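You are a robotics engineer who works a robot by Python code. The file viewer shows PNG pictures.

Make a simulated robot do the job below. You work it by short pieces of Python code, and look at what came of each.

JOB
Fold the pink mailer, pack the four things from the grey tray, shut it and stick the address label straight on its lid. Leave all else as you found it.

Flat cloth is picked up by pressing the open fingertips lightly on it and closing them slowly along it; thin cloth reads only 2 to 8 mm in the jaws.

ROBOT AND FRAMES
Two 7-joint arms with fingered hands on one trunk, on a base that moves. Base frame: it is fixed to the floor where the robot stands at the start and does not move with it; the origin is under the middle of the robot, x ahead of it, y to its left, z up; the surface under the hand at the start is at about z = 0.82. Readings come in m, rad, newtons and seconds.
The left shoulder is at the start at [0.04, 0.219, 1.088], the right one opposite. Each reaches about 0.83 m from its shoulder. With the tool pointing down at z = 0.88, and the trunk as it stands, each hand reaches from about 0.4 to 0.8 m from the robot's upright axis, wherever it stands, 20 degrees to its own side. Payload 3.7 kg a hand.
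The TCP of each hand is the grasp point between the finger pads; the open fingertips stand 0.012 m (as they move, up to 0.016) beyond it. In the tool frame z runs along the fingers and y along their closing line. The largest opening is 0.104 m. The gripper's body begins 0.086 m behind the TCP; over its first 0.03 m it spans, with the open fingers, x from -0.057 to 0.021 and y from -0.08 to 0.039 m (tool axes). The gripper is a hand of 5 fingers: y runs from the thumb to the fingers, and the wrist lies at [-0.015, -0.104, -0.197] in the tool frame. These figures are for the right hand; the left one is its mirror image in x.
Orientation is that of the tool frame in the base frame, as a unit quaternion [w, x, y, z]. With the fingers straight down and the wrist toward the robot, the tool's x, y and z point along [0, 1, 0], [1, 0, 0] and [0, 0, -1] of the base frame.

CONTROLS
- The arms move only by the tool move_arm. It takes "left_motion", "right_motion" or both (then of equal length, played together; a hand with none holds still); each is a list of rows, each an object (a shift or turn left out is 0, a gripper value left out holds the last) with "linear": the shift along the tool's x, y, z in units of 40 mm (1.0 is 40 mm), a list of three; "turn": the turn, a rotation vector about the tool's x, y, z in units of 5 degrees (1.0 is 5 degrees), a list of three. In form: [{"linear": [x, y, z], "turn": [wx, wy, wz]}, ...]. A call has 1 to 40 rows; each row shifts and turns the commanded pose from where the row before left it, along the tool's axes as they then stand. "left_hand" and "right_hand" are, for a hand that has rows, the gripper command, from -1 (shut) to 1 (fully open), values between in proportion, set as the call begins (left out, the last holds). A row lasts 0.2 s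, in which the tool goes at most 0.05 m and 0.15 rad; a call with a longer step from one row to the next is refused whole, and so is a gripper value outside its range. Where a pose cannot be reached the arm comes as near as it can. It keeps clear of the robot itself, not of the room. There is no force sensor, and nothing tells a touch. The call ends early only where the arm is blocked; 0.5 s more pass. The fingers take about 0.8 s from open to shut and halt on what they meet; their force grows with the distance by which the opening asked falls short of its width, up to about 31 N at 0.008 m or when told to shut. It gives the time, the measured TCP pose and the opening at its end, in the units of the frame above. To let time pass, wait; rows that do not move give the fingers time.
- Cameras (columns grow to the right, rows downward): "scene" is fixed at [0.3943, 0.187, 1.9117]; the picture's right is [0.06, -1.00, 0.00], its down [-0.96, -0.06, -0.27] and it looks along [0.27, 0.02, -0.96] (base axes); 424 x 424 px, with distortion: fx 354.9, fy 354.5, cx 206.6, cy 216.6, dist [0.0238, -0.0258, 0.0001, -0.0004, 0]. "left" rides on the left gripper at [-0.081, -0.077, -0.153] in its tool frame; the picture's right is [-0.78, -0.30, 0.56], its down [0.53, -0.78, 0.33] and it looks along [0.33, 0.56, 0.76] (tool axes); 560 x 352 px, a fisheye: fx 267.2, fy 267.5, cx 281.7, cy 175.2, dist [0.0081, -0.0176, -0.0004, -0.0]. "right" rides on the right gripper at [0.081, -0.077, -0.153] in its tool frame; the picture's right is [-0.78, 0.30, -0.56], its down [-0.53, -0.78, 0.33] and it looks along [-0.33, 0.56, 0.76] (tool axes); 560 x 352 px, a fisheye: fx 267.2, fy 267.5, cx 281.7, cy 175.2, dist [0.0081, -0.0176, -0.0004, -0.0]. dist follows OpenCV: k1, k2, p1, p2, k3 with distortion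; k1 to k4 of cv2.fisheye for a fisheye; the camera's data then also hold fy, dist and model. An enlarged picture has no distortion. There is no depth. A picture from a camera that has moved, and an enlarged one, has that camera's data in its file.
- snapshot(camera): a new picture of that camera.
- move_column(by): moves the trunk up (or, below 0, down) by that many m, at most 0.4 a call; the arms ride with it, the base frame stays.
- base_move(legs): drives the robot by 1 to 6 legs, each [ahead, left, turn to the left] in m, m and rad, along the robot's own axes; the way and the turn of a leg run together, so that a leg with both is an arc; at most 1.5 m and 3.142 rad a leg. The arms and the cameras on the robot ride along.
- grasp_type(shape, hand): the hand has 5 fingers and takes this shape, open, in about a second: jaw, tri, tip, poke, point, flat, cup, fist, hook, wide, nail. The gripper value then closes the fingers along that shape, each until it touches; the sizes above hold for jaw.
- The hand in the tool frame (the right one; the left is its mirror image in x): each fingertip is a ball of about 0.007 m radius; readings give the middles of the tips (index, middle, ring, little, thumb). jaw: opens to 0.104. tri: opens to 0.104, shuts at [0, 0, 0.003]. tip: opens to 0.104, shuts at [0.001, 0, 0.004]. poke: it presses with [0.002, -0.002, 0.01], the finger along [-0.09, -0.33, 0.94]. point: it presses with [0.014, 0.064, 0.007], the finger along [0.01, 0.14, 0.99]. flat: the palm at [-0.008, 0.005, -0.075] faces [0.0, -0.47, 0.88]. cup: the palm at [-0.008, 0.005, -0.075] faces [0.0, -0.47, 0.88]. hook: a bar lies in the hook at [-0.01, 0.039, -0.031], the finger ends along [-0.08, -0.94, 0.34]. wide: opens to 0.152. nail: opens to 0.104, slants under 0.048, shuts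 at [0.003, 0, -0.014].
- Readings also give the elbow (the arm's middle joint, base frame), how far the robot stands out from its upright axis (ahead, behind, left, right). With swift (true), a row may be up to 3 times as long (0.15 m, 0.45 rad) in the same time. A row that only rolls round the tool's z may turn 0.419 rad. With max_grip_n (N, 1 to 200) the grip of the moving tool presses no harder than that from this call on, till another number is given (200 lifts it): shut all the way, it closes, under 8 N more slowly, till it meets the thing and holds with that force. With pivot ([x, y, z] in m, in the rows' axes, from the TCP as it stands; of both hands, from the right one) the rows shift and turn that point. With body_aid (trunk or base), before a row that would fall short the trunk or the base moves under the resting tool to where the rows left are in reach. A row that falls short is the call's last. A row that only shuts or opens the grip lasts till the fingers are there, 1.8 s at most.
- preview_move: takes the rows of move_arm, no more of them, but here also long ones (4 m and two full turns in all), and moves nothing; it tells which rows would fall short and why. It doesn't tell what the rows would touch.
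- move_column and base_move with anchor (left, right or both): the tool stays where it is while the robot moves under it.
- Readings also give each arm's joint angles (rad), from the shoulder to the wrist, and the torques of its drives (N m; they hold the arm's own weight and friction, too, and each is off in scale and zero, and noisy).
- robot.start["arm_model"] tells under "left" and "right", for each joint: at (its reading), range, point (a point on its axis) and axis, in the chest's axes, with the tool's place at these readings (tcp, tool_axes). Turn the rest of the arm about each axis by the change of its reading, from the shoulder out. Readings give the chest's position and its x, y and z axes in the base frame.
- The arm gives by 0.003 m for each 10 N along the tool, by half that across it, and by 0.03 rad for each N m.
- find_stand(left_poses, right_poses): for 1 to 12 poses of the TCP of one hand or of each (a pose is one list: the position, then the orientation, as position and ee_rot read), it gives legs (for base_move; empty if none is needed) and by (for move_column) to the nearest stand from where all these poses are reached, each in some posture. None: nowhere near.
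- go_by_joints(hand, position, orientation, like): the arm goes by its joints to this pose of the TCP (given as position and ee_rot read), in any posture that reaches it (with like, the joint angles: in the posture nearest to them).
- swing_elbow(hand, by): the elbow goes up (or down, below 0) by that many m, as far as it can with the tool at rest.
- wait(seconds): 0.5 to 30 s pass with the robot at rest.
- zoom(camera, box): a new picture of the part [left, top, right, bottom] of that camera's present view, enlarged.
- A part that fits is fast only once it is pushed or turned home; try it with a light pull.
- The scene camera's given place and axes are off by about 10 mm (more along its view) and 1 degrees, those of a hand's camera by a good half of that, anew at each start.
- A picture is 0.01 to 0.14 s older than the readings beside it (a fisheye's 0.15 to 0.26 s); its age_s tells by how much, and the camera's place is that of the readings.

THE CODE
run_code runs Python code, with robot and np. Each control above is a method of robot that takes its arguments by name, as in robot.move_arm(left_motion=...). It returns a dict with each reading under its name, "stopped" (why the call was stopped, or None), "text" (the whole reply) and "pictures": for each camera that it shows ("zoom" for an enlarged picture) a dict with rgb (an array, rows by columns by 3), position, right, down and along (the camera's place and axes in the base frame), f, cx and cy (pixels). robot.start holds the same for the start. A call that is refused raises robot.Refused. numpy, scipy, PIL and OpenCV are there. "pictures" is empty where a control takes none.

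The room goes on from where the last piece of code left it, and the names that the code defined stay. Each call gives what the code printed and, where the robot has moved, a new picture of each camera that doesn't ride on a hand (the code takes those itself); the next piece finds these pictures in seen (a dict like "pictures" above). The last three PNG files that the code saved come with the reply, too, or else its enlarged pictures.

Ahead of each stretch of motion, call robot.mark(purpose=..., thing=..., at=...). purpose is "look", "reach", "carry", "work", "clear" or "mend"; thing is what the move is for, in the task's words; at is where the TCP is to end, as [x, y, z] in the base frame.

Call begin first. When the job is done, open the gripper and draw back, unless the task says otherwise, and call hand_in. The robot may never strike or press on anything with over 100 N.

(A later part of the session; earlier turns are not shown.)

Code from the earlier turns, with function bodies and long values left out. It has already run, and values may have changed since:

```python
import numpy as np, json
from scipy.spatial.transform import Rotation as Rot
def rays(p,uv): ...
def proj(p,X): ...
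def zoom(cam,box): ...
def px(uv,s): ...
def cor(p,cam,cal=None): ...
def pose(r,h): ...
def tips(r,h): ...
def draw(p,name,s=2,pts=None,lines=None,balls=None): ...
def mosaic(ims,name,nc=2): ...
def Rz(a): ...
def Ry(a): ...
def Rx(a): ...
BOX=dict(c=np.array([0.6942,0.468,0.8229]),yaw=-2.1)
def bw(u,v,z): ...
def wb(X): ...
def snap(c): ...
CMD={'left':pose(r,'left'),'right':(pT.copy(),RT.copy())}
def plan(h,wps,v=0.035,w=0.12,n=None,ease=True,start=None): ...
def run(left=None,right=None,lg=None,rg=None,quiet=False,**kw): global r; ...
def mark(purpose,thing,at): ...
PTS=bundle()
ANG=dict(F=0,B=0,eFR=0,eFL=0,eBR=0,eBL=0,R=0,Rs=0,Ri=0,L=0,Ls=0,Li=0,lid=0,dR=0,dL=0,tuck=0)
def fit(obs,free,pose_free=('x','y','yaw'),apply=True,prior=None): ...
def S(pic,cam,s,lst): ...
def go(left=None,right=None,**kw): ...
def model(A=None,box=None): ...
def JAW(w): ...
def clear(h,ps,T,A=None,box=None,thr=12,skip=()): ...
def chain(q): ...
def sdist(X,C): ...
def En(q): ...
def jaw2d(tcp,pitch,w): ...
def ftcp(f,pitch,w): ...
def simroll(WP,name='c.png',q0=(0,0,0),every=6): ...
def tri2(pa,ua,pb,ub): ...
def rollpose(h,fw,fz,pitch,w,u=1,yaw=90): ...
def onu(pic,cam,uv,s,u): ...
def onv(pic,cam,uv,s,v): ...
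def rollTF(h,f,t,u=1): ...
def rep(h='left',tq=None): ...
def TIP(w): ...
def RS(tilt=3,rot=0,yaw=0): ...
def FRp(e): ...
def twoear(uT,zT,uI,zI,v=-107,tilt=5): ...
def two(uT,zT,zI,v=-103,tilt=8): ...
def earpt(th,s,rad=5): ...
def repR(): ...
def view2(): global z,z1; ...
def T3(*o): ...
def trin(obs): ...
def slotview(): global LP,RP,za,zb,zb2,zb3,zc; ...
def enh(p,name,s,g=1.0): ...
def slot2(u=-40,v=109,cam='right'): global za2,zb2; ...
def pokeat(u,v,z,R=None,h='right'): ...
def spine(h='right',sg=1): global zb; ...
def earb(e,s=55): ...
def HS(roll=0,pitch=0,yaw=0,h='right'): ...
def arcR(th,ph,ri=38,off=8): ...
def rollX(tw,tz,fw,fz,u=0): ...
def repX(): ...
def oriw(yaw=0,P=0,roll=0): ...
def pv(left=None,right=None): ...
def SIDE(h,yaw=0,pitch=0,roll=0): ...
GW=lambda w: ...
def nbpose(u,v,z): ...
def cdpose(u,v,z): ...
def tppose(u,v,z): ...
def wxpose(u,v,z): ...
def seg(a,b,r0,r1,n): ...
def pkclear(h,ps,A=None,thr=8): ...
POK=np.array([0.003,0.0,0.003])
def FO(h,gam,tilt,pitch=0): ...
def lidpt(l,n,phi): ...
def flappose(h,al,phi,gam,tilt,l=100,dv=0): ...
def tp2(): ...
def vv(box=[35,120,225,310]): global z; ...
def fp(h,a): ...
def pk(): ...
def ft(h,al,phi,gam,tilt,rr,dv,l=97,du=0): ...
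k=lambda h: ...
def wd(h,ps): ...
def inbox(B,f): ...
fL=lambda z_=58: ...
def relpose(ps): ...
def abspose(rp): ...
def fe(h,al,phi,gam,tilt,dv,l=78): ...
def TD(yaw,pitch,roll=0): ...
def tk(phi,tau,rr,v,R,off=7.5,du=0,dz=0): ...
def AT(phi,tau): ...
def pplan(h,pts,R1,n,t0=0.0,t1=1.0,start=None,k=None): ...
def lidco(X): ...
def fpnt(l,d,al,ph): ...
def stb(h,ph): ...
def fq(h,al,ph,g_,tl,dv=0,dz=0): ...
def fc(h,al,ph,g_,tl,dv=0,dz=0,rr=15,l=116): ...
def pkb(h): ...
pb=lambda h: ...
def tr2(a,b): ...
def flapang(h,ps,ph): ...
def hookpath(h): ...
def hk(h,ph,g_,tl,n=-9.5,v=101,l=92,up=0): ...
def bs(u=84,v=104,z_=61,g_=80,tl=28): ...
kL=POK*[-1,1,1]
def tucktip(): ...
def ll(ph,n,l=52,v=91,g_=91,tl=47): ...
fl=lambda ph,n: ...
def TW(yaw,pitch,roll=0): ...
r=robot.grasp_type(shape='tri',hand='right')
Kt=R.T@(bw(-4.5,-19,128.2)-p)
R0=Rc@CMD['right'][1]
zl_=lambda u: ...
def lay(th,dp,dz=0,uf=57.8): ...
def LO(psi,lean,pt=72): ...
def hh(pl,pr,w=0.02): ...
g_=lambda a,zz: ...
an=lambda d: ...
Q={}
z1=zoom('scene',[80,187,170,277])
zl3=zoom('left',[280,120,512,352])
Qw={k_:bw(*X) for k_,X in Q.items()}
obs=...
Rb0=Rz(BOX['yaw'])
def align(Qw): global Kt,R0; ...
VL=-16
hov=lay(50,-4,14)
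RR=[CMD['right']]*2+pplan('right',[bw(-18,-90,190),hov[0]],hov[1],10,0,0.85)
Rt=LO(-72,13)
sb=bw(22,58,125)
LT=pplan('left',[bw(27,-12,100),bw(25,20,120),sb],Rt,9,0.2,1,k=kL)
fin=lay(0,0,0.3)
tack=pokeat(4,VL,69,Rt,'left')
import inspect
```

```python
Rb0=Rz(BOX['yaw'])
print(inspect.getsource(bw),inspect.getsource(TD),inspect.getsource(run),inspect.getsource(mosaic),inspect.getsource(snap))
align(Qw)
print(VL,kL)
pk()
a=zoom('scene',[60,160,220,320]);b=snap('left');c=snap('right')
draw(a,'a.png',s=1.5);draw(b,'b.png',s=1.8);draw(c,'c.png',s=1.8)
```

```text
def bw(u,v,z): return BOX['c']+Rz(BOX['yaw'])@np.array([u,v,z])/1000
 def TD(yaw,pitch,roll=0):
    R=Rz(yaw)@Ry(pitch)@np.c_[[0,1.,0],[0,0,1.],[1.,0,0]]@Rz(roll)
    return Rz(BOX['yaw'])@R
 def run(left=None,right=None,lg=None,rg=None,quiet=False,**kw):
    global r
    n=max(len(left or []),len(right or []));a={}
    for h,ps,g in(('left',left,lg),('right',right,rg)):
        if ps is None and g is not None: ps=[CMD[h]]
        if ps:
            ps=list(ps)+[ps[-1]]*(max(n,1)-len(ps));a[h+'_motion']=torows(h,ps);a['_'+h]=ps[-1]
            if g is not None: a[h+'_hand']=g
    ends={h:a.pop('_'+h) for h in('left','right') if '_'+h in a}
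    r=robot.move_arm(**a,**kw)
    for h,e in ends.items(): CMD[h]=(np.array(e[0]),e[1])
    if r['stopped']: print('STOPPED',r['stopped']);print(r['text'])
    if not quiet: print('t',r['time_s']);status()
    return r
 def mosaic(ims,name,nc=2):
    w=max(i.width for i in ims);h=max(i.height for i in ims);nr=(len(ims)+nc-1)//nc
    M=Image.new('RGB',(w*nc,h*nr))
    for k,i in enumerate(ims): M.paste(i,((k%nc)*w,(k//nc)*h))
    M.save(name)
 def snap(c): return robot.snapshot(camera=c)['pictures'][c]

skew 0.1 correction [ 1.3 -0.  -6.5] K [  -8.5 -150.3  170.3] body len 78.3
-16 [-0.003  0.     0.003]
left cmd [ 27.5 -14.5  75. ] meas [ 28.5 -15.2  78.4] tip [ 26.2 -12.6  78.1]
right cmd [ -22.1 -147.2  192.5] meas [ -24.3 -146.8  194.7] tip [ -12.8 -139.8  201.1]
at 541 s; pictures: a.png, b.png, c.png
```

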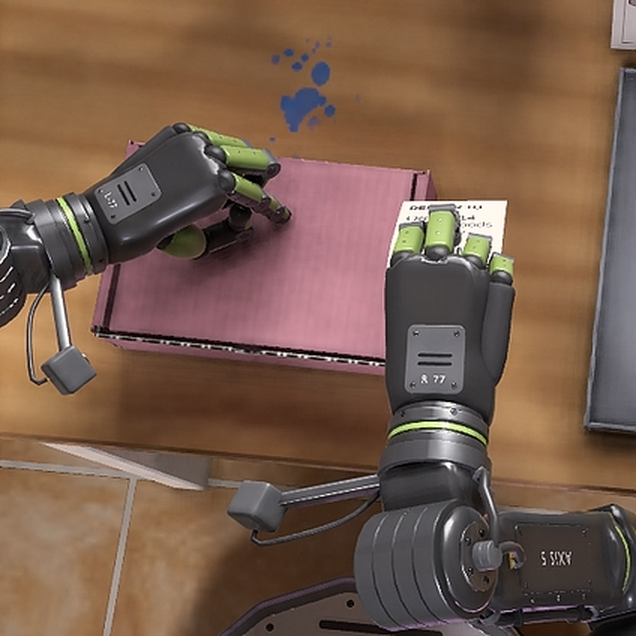

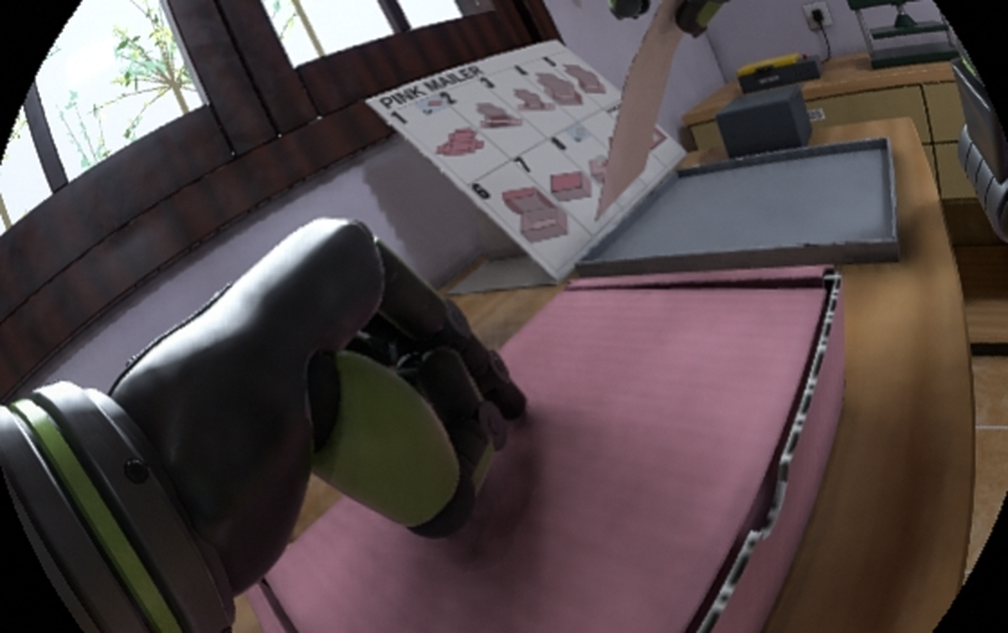

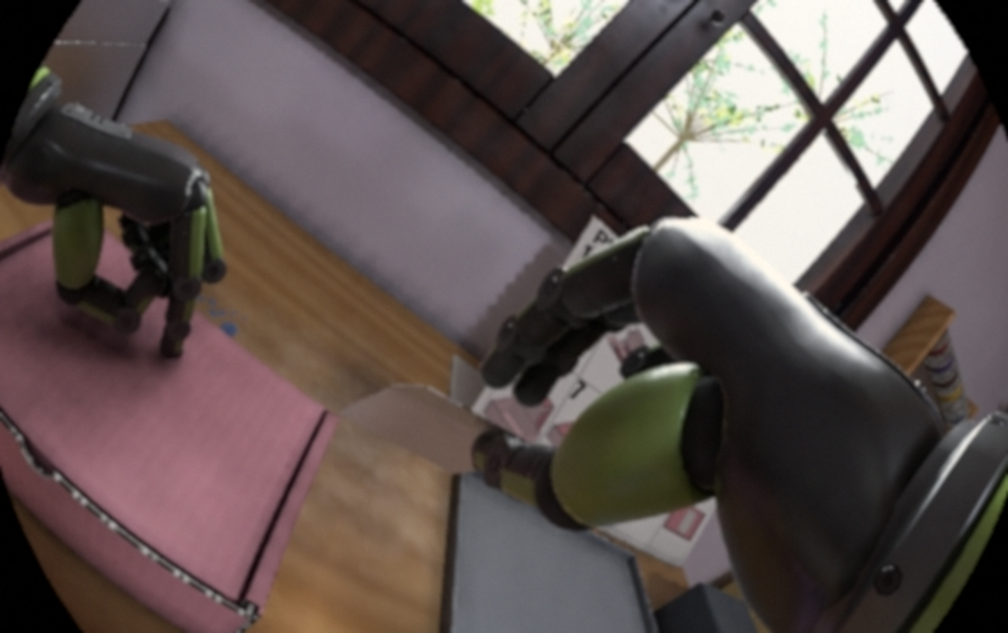

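```python
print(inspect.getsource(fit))
try: print({k:v for k,v in PTS.items()})
except Exception as e: print(e)
print(obs if len(str(obs))<1500 else [ (o[1:],) for o in obs])
hov=lay(50,-4,14)
print(hov[0],wb(hov[0]),wd('right',hov))
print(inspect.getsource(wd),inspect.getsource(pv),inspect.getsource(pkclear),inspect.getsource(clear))
```

```text
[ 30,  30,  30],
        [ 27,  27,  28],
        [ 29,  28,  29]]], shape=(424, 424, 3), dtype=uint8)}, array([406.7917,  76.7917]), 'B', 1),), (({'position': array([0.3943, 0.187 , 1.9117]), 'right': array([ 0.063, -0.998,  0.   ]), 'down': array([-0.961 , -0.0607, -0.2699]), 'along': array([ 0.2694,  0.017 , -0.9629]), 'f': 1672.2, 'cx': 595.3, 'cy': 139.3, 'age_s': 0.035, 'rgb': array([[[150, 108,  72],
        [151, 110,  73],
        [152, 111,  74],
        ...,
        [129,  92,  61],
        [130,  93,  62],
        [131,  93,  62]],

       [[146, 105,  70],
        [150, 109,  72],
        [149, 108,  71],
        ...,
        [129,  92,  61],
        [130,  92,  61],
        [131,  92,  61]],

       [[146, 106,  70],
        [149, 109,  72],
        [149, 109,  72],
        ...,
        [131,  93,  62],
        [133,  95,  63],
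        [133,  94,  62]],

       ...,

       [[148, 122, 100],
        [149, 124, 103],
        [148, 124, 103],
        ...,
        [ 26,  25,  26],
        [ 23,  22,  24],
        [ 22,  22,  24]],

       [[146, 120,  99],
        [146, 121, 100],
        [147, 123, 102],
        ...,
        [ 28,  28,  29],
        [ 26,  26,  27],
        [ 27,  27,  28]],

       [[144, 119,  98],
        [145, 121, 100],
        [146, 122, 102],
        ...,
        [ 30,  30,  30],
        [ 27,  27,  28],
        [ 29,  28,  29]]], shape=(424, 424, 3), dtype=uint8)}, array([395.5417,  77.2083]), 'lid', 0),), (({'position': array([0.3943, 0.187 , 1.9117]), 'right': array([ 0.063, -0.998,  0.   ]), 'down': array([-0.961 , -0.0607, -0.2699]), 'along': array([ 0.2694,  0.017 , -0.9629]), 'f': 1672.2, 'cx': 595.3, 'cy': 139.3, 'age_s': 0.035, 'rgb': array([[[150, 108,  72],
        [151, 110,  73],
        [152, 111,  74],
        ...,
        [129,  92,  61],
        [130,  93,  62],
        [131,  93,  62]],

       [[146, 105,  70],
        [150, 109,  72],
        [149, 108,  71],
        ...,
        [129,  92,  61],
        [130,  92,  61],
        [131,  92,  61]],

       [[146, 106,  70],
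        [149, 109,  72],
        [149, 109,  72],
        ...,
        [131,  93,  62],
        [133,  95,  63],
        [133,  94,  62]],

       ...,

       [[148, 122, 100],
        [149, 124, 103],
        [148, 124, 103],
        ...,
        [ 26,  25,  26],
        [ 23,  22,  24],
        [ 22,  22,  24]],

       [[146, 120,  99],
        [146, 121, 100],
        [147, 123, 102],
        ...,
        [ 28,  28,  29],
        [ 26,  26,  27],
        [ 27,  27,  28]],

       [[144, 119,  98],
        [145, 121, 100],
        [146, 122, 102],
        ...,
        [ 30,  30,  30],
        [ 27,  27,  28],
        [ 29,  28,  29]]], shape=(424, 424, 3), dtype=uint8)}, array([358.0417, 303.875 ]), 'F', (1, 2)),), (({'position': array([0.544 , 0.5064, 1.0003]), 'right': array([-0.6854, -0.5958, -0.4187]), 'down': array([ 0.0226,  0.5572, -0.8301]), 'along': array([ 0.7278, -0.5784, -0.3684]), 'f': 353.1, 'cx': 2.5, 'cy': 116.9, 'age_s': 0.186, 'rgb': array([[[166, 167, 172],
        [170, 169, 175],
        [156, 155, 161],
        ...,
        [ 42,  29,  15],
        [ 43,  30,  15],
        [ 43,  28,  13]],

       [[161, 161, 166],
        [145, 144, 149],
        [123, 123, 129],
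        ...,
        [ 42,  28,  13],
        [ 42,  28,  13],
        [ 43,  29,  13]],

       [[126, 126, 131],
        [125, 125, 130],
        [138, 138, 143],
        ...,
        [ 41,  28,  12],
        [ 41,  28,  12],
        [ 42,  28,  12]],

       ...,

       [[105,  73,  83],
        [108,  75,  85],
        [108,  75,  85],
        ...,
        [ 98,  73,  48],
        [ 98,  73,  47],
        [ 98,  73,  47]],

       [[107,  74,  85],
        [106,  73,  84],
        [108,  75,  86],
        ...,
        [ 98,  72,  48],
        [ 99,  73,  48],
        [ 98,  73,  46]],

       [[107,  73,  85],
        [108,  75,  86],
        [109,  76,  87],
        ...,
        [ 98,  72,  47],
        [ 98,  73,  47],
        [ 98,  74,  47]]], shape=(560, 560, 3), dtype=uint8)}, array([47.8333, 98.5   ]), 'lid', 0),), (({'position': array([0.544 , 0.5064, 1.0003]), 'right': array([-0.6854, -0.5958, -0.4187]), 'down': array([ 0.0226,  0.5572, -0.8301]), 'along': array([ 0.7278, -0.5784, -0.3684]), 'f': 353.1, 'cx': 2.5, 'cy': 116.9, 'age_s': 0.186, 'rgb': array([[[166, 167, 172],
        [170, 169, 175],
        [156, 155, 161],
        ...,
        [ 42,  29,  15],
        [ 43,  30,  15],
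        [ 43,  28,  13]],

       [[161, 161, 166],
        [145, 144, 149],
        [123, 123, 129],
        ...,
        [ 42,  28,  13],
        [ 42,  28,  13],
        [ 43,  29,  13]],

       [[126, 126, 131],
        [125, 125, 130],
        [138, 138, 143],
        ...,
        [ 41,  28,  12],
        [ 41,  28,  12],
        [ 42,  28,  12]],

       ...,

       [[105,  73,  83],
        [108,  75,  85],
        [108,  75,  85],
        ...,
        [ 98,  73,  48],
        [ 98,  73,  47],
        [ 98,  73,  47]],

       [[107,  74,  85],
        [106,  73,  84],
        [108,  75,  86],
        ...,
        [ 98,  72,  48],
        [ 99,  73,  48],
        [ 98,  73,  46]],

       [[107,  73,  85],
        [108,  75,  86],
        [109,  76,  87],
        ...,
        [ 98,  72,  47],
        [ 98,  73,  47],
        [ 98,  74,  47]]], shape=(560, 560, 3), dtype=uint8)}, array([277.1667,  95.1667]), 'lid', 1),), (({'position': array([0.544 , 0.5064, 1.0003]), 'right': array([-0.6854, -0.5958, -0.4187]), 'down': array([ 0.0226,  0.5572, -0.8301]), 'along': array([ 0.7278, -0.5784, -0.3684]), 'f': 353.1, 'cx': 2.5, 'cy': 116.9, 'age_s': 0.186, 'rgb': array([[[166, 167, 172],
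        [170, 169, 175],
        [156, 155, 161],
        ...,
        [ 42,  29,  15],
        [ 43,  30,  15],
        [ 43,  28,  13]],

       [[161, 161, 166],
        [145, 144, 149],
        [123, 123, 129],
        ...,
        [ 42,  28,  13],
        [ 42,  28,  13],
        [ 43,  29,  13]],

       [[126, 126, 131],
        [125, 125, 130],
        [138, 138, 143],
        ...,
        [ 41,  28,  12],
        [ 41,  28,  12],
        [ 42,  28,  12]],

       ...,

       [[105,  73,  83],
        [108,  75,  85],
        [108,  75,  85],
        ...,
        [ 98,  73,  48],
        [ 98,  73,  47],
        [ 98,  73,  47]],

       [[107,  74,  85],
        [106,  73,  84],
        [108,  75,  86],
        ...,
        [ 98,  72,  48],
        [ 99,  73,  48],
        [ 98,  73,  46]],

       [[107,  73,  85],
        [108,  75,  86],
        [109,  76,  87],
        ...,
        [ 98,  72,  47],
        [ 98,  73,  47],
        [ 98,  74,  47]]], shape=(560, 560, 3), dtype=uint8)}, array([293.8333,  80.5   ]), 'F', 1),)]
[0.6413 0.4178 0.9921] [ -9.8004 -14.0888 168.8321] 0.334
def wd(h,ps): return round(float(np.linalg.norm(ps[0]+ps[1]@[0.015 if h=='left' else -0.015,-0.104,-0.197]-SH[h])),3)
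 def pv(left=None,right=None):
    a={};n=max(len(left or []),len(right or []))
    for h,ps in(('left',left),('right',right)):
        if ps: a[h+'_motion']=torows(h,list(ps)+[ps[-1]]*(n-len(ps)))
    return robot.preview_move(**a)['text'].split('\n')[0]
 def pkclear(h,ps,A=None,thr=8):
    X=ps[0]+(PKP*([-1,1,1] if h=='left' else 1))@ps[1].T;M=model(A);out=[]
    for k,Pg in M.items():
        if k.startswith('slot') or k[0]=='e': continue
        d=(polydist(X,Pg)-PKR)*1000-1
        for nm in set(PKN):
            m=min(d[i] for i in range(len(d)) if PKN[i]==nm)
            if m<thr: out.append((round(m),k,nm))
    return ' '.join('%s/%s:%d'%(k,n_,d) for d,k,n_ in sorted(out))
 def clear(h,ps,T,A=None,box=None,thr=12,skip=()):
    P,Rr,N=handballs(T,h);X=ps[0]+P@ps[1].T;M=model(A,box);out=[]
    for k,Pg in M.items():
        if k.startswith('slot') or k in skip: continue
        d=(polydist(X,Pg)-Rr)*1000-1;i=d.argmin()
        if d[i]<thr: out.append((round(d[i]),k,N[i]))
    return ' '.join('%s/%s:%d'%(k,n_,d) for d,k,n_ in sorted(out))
at 541 s; pictures: none, as the robot has not moved
```

```python
M=model(None)
print({k:np.round([wb(x) for x in M[k]],1).tolist() for k in ('lid',)})
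print(list(M.keys()))
for vl in (-16,0):
    VL=vl
    for th,dp,dz in((50,-4,14),(25,-2,0),(0,0,0.3)):
        ps=lay(th,dp,dz);print(vl,th,np.round(wb(ps[0]),1),wd('right',ps),clear('right',ps,JAW(0.012),thr=15))
VL=-16
```

```text
{'lid': [[71.2, -105.0, 72.4], [-73.0, -105.0, 67.9], [-73.0, 105.0, 67.9], [71.2, 105.0, 72.4]]}
['base', 'F', 'eFR', 'eFL', 'B', 'eBR', 'eBL', 'lid', 'dR', 'dL', 'tuck', 'R', 'Rs', 'Ri', 'slotRf', 'slotRn', 'L', 'Ls', 'Li', 'slotLf', 'slotLn']
-16 50 [ -9.8 -14.1 168.8] 0.334 
-16 25 [-28.8 -14.1 128.8] 0.326 
-16 0 [-35.  -14.1  97.5] 0.329 lid/thT:10 F/th:15
0 50 [ -9.8   1.9 168.8] 0.346 
0 25 [-28.8   1.9 128.8] 0.339 
0 0 [-35.    1.9  97.5] 0.341 lid/thT:10 F/th:15
at 541 s; pictures: none, as the robot has not moved
```

```python
Rt=LO(-72,13)
for v in (-16,-8,0):
    for u in (8,22,-38):
        ps=pokeat(u,v,76,Rt,'left');print(v,u,wd('left',ps),pkclear('left',ps,thr=12))
a=zoom('left',[260,40,390,170]);draw(a,'a.png',s=1.5)
s=snap('scene');draw(s,'b.png',s=2)
```

```text
-16 8 0.423 lid/idxT:-2
-16 22 0.436 lid/idxT:-2 lid/idx:12
-16 -38 0.377 lid/idxT:0
-8 8 0.423 lid/idxT:-2
-8 22 0.437 lid/idxT:-2 lid/idx:12
-8 -38 0.378 lid/idxT:0
0 8 0.423 lid/idxT:-2
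0 22 0.437 lid/idxT:-2 lid/idx:12
0 -38 0.378 lid/idxT:0
at 541 s; pictures: a.png, b.png
```

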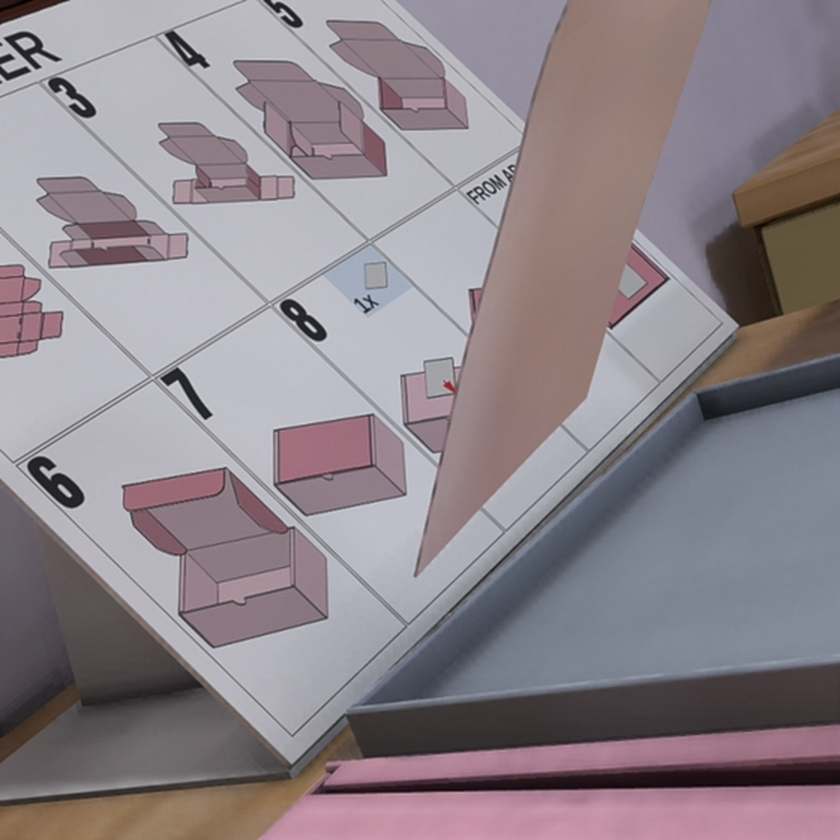

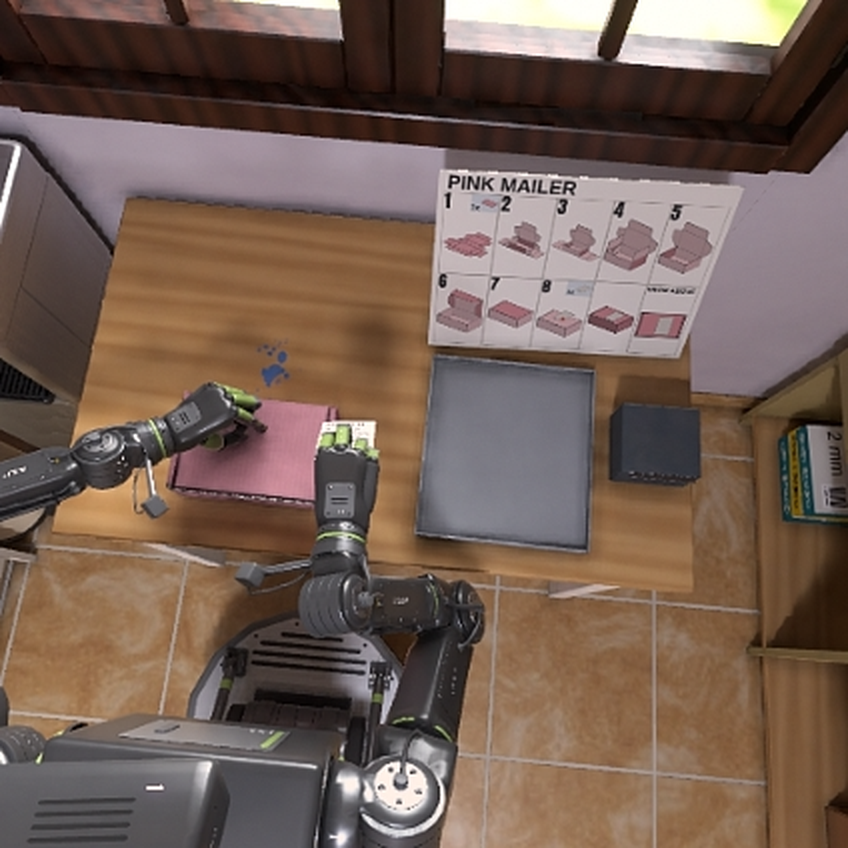

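```python
a=zoom('scene',[290,135,350,180]);draw(a,'a.png',s=2)
```

```text
at 541 s; pictures: a.png
```

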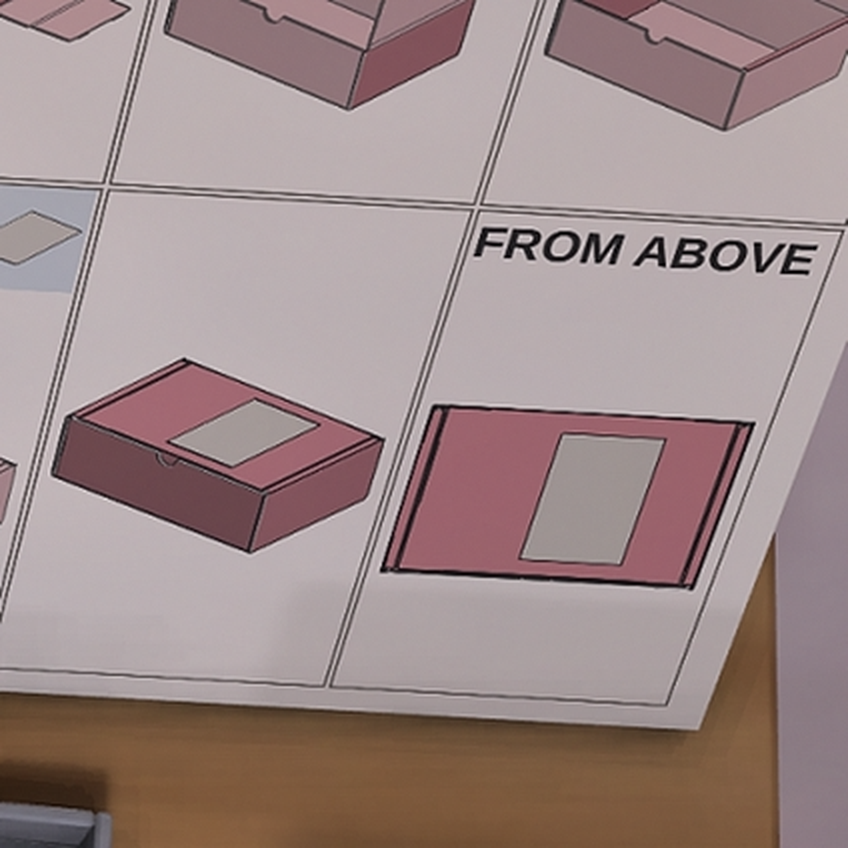

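```python
VL=-17
align(Qw)
hov=lay(50,-4,14)
kl=POK*[-1,1,1]
n=12
LT=pplan('left',[bw(26,-8,92),bw(24,25,113),bw(22,58,125)],Rt,8,0.1,1.0,k=kl)
LT=LT+[LT[-1]]*(n-len(LT))
pR,RR0=CMD['right']
RR=pplan('right',[0.5*(pR+hov[0])+[0,0,0.008],hov[0]],hov[1],n,0.0,0.9)
p0,Rm=pose(r,'right')
Qt={k:Rm.T@(x-p0) for k,x in Qw.items()}
for l_,r_ in zip(LT,RR):
    fl=r_[0]+r_[1]@Qt['fl'];fr=r_[0]+r_[1]@Qt['fr']
    print(hh(l_,r_,0.012),np.round(wb(l_[0]+l_[1]@kl)),np.round(wb(fl)),np.round(wb(fr)),wd('left',l_),wd('right',r_))
print(pv(LT,RR))
```

```text
skew 0.1 correction [ 1.3 -0.  -6.5] K [  -8.5 -150.3  170.3] body len 78.3
(142, 'idx', 'idxT') [ 27. -13.  82.] [  39. -104.  106.] [  46. -180.  107.] 0.387 0.237
(132, 'idx', 'idxT') [26. -7. 93.] [ 41. -94. 106.] [  47. -169.  107.] 0.392 0.243
(125, 'idx', 'idxT') [ 25.   2. 101.] [ 43. -81. 106.] [  49. -157.  107.] 0.398 0.25
(120, 'idx', 'idxT') [ 25.  15. 108.] [ 46. -68. 105.] [  50. -144.  106.] 0.405 0.259
(117, 'idx', 'idxT') [ 24.  27. 114.] [ 48. -56. 104.] [  52. -131.  105.] 0.413 0.268
(113, 'idx', 'idxT') [ 23.  39. 119.] [ 50. -43. 103.] [  53. -119.  104.] 0.421 0.277
(109, 'mid', 'idxT') [ 22.  51. 123.] [ 52. -31. 101.] [  55. -107.  102.] 0.43 0.287
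(100, 'mid', 'idxT') [ 22.  58. 125.] [ 55. -18.  99.] [ 56. -94.  99.] 0.438 0.298
(87, 'mid', 'idxT') [ 22.  58. 125.] [57. -6. 95.] [ 58. -82.  95.] 0.438 0.308
(75, 'mid', 'idxT') [ 22.  58. 125.] [59.  6. 91.] [ 59. -70.  91.] 0.438 0.319
(65, 'mid', 'idx') [ 22.  58. 125.] [61. 16. 87.] [ 60. -60.  87.] 0.438 0.329
(60, 'mid', 'idx') [ 22.  58. 125.] [61. 21. 85.] [ 61. -55.  85.] 0.438 0.333
every row is in reach
at 541 s; pictures: scene
```

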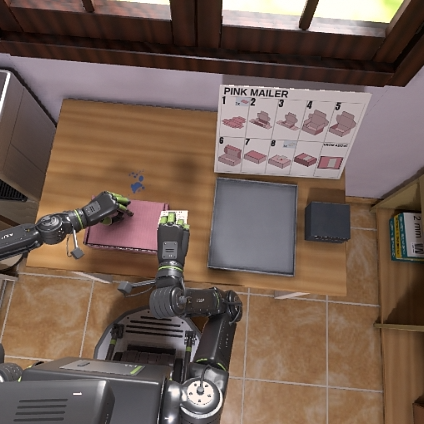

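```python
n=14
LT=pplan('left',[bw(26,-8,92),bw(24,25,113),bw(22,58,125)],Rt,9,0.15,1.0,k=kl);LT=LT+[LT[-1]]*(n-len(LT))
RR=pplan('right',[0.5*(pR+hov[0])+[0,0,0.008],hov[0]],hov[1],n,0.0,0.85)
mark('mend','address label',hov[0])
go(LT,RR)
pk()
zs=zoom('scene',[90,185,170,265]);zl=zoom('left',[200,100,440,340]);zr=zoom('right',[170,130,370,330])
draw(zs,'a.png',s=1.8);draw(zl,'b.png',s=1.5);draw(zr,'c.png',s=1.5)
print(zs['rgb'].shape,zl['rgb'].shape,zr['rgb'].shape)
```

```text
t 544.0
left box [ 25.2  62.1 124.9] err mm [ 0.6  1.7 -2.5] deg [-0.1 -0.2  0.2] w 0.0 q [ 2.    0.86 -2.26  1.67  0.1   0.59  1.56] tq [15.37, -1.88, 4.63, -1.05, 0.48, 0.13, -0.05]
right box [-11.6 -14.6 169.7] err mm [-1.8  0.5  0.9] deg [-0.1 -0.2  0.5] w 0.0146 q [ 0.85 -0.02 -1.05  2.14 -0.49 -1.89  0.84] tq [11.06, -3.27, 3.6, 2.8, -0.79, 0.81, 0.13]
left cmd [ 22.  58. 125.] meas [ 22.7  59.7 122.5] tip [ 23.5  59.9 122.6]
right cmd [ -7.8 -12.2 166.5] meas [ -9.6 -11.6 167.4] tip [  2.1  -6.2 174.8]
(424, 424, 3) (560, 560, 3) (560, 560, 3)
at 544 s; pictures: scene, a.png, b.png, c.png
```

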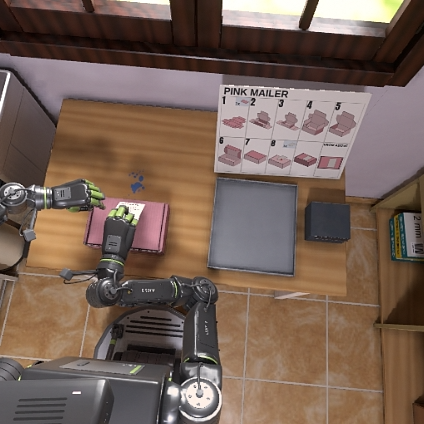

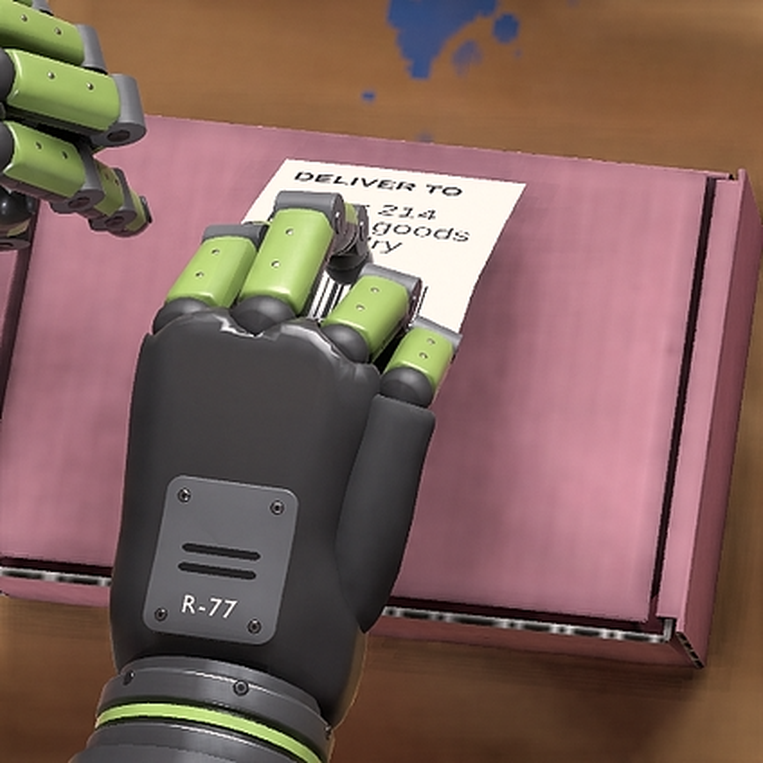

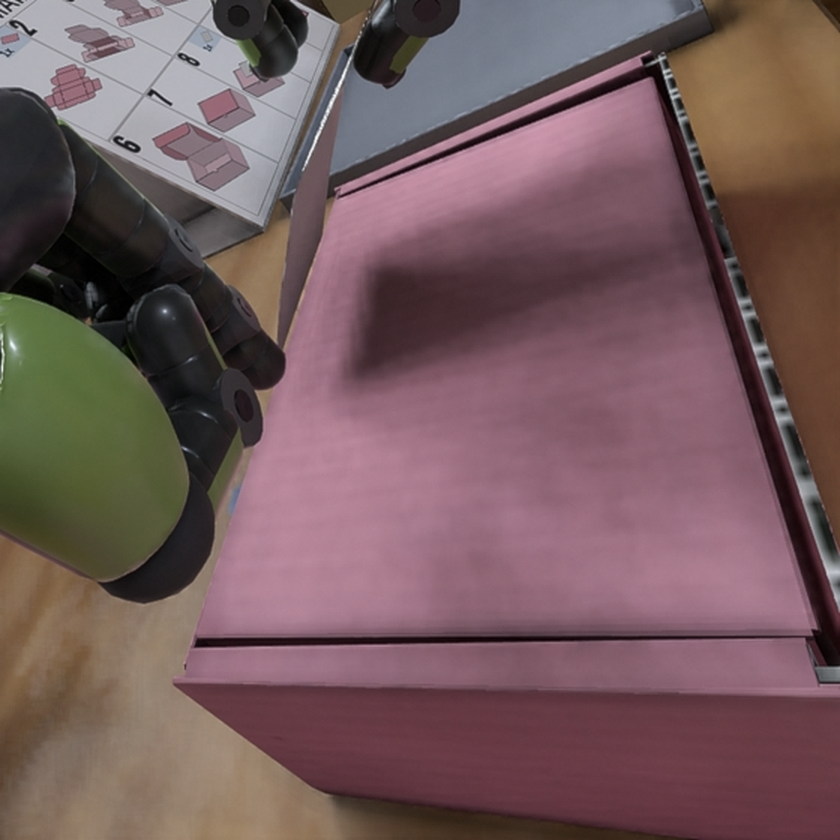

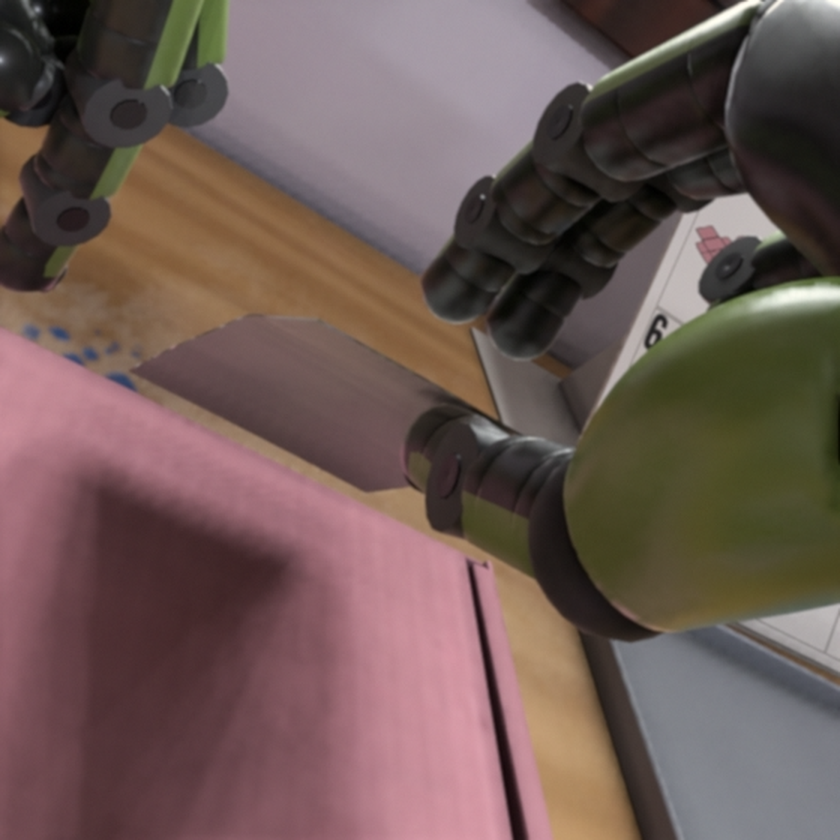

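```python
cs,cl,cr=cor(zs,'scene'),cor(zl,'left'),cor(zr,'right')
print('lid BR',trin([(cs,px((709,177),1.8)),(cl,px((338,198),1.5)),(cr,px((469,562),1.5))]))
print('lid FR',trin([(cs,px((648,620),1.8)),(cl,px((654,77),1.5))]))
print('fl',trin([(cs,px((286,159),1.8)),(cr,px((132,370),1.5))]))
print('fr',trin([(cs,px((526,184),1.8)),(cr,px((368,491),1.5))]))
def onb(c,uv,z):
    d=rays(c,np.array(uv,float))[0];zz=BOX['c'][2]+z/1000;return np.round(wb(c['position']+d*(zz-c['position'][2])/d[2]),1)
print('BL',onb(cl,px((196,637),1.5),73.2),'FL',onb(cl,px((811,630),1.5),68.6),'BR',onb(cl,px((338,198),1.5),73.2),'FR',onb(cl,px((654,77),1.5),68.6))
print('scene back edge',onb(cs,px((150,117),1.8),73.2),onb(cs,px((709,177),1.8),73.2),'front',onb(cs,px((5,557),1.8),68.6),onb(cs,px((648,620),1.8),68.6))
p0,Rm=pose(r,'right');Qp={k:p0+Rm@x for k,x in Qt.items()}
print({k:np.round(wb(x),1) for k,x in Qp.items()})
L=[[Qp['nl'],Qp['kl'],Qp['fl'],Qp['fr']],list(model(None)['lid'])+[model(None)['lid'][0]]]
mosaic([draw(cs,'t.png',1.8,lines=L),draw(cr,'t.png',1.363,lines=L),draw(cl,'t.png',1.363,lines=L)],'a.png',2)
```

```text
lid BR (array([  71. , -106.2,   73.1]), [0.8, 1.3, 1.4])
lid FR (array([ -72.9, -106. ,   67.1]), [0.9, 0.9])
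fl (array([56.5, 23.9, 91.8]), [1.1, 1.1])
fr (array([ 56.9, -52. ,  91.1]), [0.9, 0.9])
BL [ 68.3 105.9  73.2] FL [-73.8 104.3  68.6] BR [  69.3 -103.5   73.2] FR [ -74.  -103.    68.6]
scene back edge [71.7 76.1 73.2] [  71.6 -105.6   73.2] front [-74.5  96.1  68.6] [ -72.2 -106.2   68.6]
{'fl': array([59.6, 21.6, 85.8]), 'fr': array([ 59.6, -54.4,  85.9]), 'nl': array([-22.4,  21.4, 167.5]), 'kl': array([  5.6,  22.6, 145.5])}
at 544 s; pictures: t.png, a.png
```

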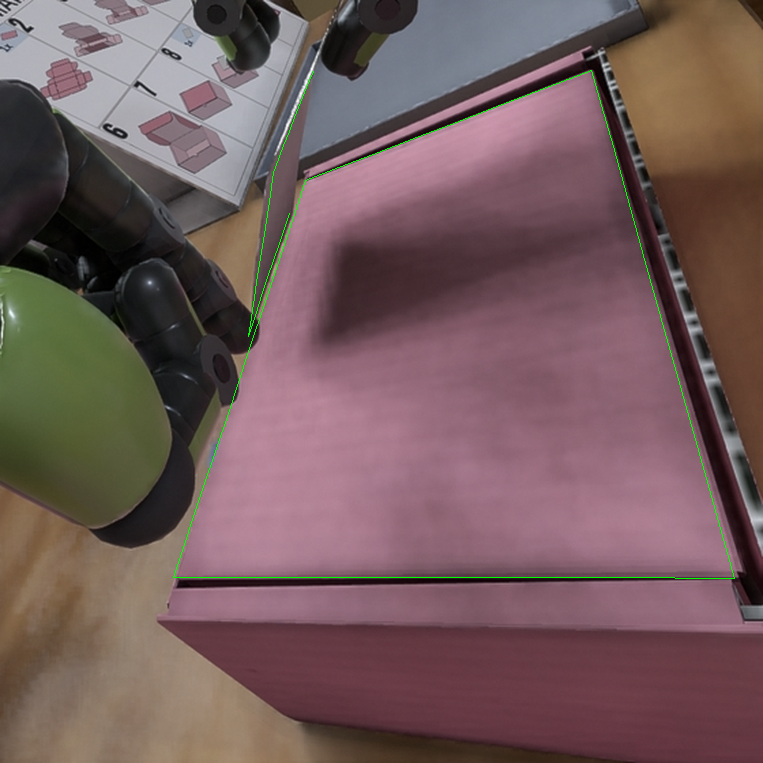

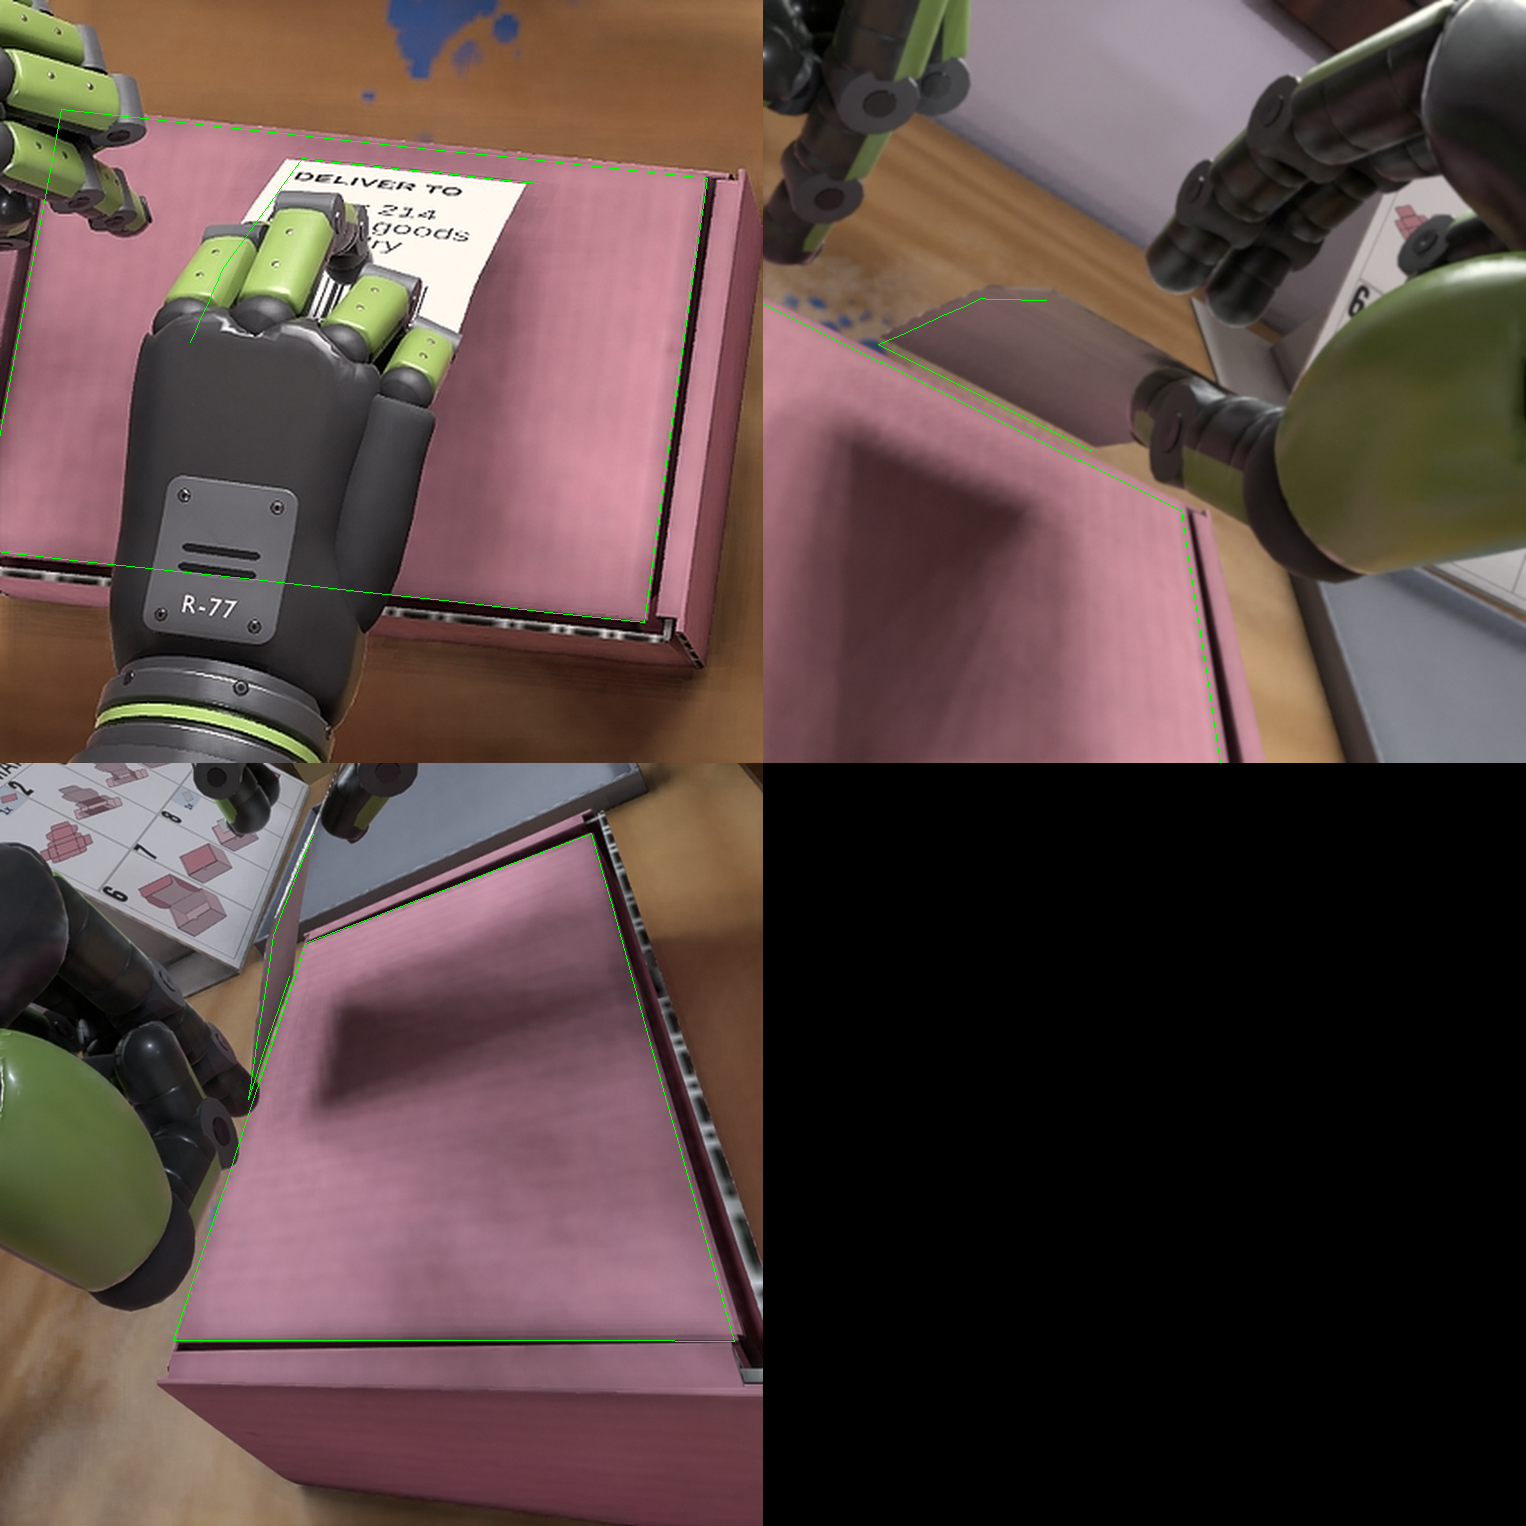

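```python
zl2=zoom('left',[230,50,400,220]);zr2=zoom('right',[190,170,310,290])
cl2,cr2=cor(zl2,'left'),cor(zr2,'right')
T=tips(r,'right')
draw(cl2,'a.png',1.6,balls=[T[4]]);draw(cr2,'b.png',1.6,balls=[T[4]])
print(np.round([wb(x) for x in T],1))
```

```text
[[  2.1  -6.2 174.8]
 [  1.9 -23.3 175.7]
 [-54.1 -37.6 208.4]
 [-59.5 -49.4 211.8]
 [-21.2 -14.8 158.5]]
at 544 s; pictures: a.png, b.png
```

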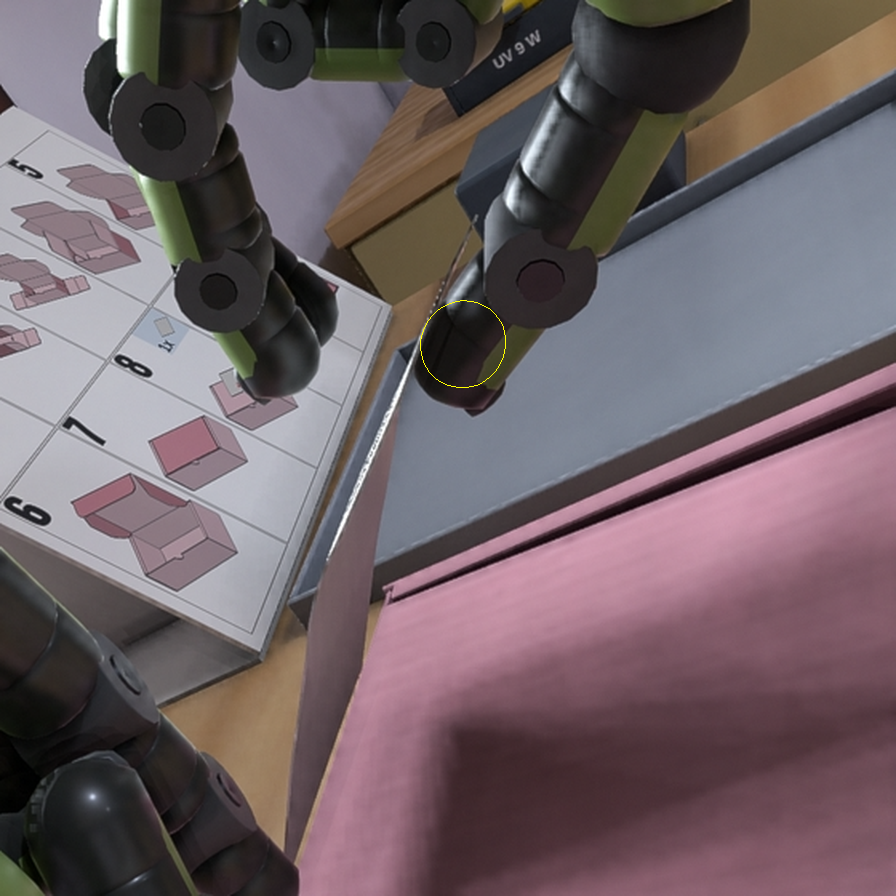

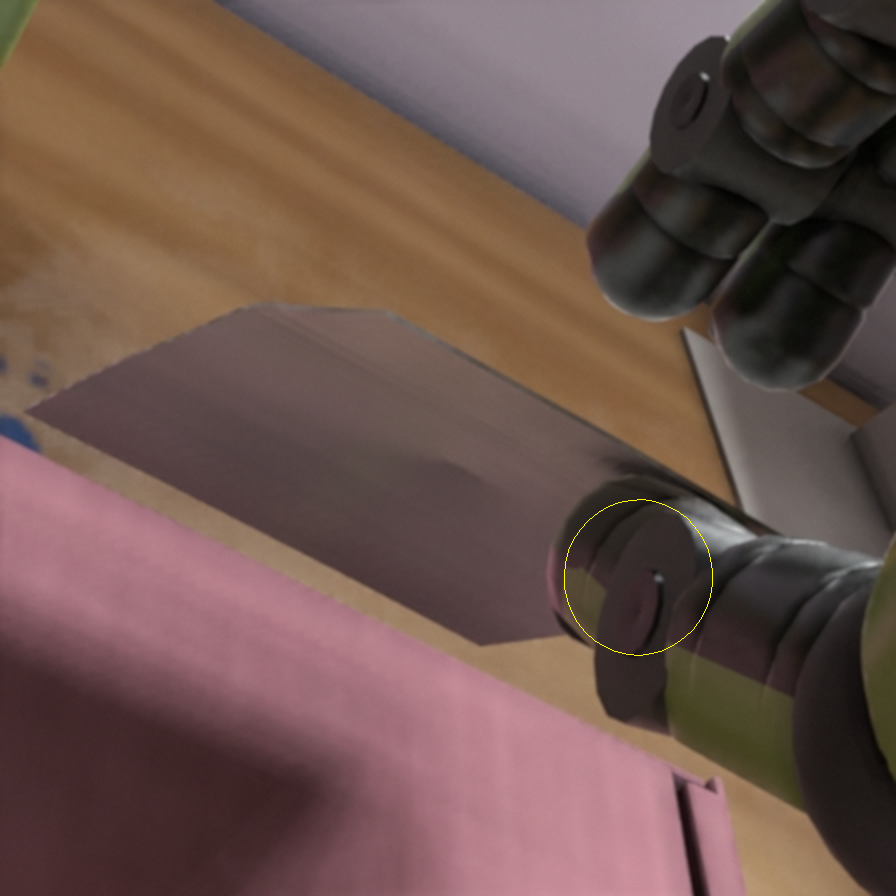

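```python
from scipy.optimize import least_squares
def lab(x):
    K=bw(*x[:3]);Rl=Rb0@Rz(x[3])@Rx(x[4]);ax=Rl@[0,1.,0]
    b=Rl@Ry(x[6])@[1.,0,0];t=Rl@Ry(x[5])@[1.,0,0];h=0.038
    return dict(kl=K+h*ax,kr=K-h*ax,fl=K+h*ax+0.0757*b,fr=K-h*ax+0.0757*b,nl=K+h*ax-0.0379*t,nr=K-h*ax-0.0379*t)
def labfit(O,x0):
    f=lambda x:np.concatenate([((proj(c,lab(x)[k][None])[0]-np.array(uv))/c['f']*np.linalg.norm(lab(x)[k]-c['position'])*1000) for c,uv,k in O])
    s=least_squares(f,x0);print('K',np.round(s.x[:3],1),'yaw,roll,tab,body',np.round(s.x[3:],1),'res',np.round(s.fun,1));return s.x
O=[(cs,px((286,159),1.8),'fl'),(cs,px((526,184),1.8),'fr'),
   (cr2,px((26,411),1.6),'fl'),(cr2,px((482,645),1.6),'fr'),(cr2,px((255,304),1.6),'kl'),(cr2,px((390,312),1.6),'nl'),
   (cl2,px((328,562),1.6),'kl'),(cl2,px((362,672),1.6),'fr'),(cl2,px((476,213),1.6),'nr')]
xl=labfit(O,[5,-15,146,0,0,38,52])
Q=lab(xl);print({k:np.round(wb(x),1) for k,x in Q.items()})
L=[[Q[k] for k in('nl','kl','fl','fr','kr','nr','nl')],[Q['kl'],Q['kr']]]
mosaic([draw(cs,'t.png',1.8,lines=L),draw(cr2,'t.png',1.363,lines=L),draw(cl2,'t.png',1.363,lines=L)],'a.png',2)
```

```text
K [  6.7 -16.1 146.3] yaw,roll,tab,body [ 0.5  2.1 37.3 48.3] res [ 0.6  0.7  0.6  1.1 -0.8 -1.1 -2.3  0.1  0.3  1.2  1.3  0.8 -2.   2.6 -1.5 -2.1  0.5 -1.3]
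{'kl': array([  6.4,  21.9, 147.7]), 'kr': array([  7. , -54. , 144.8]), 'fl': array([56.7, 24.5, 91.2]), 'fr': array([ 57.3, -51.5,  88.3]), 'nl': array([-23.8,  20.8, 170.6]), 'nr': array([-23.1, -55.2, 167.8])}
at 544 s; pictures: t.png, a.png
```

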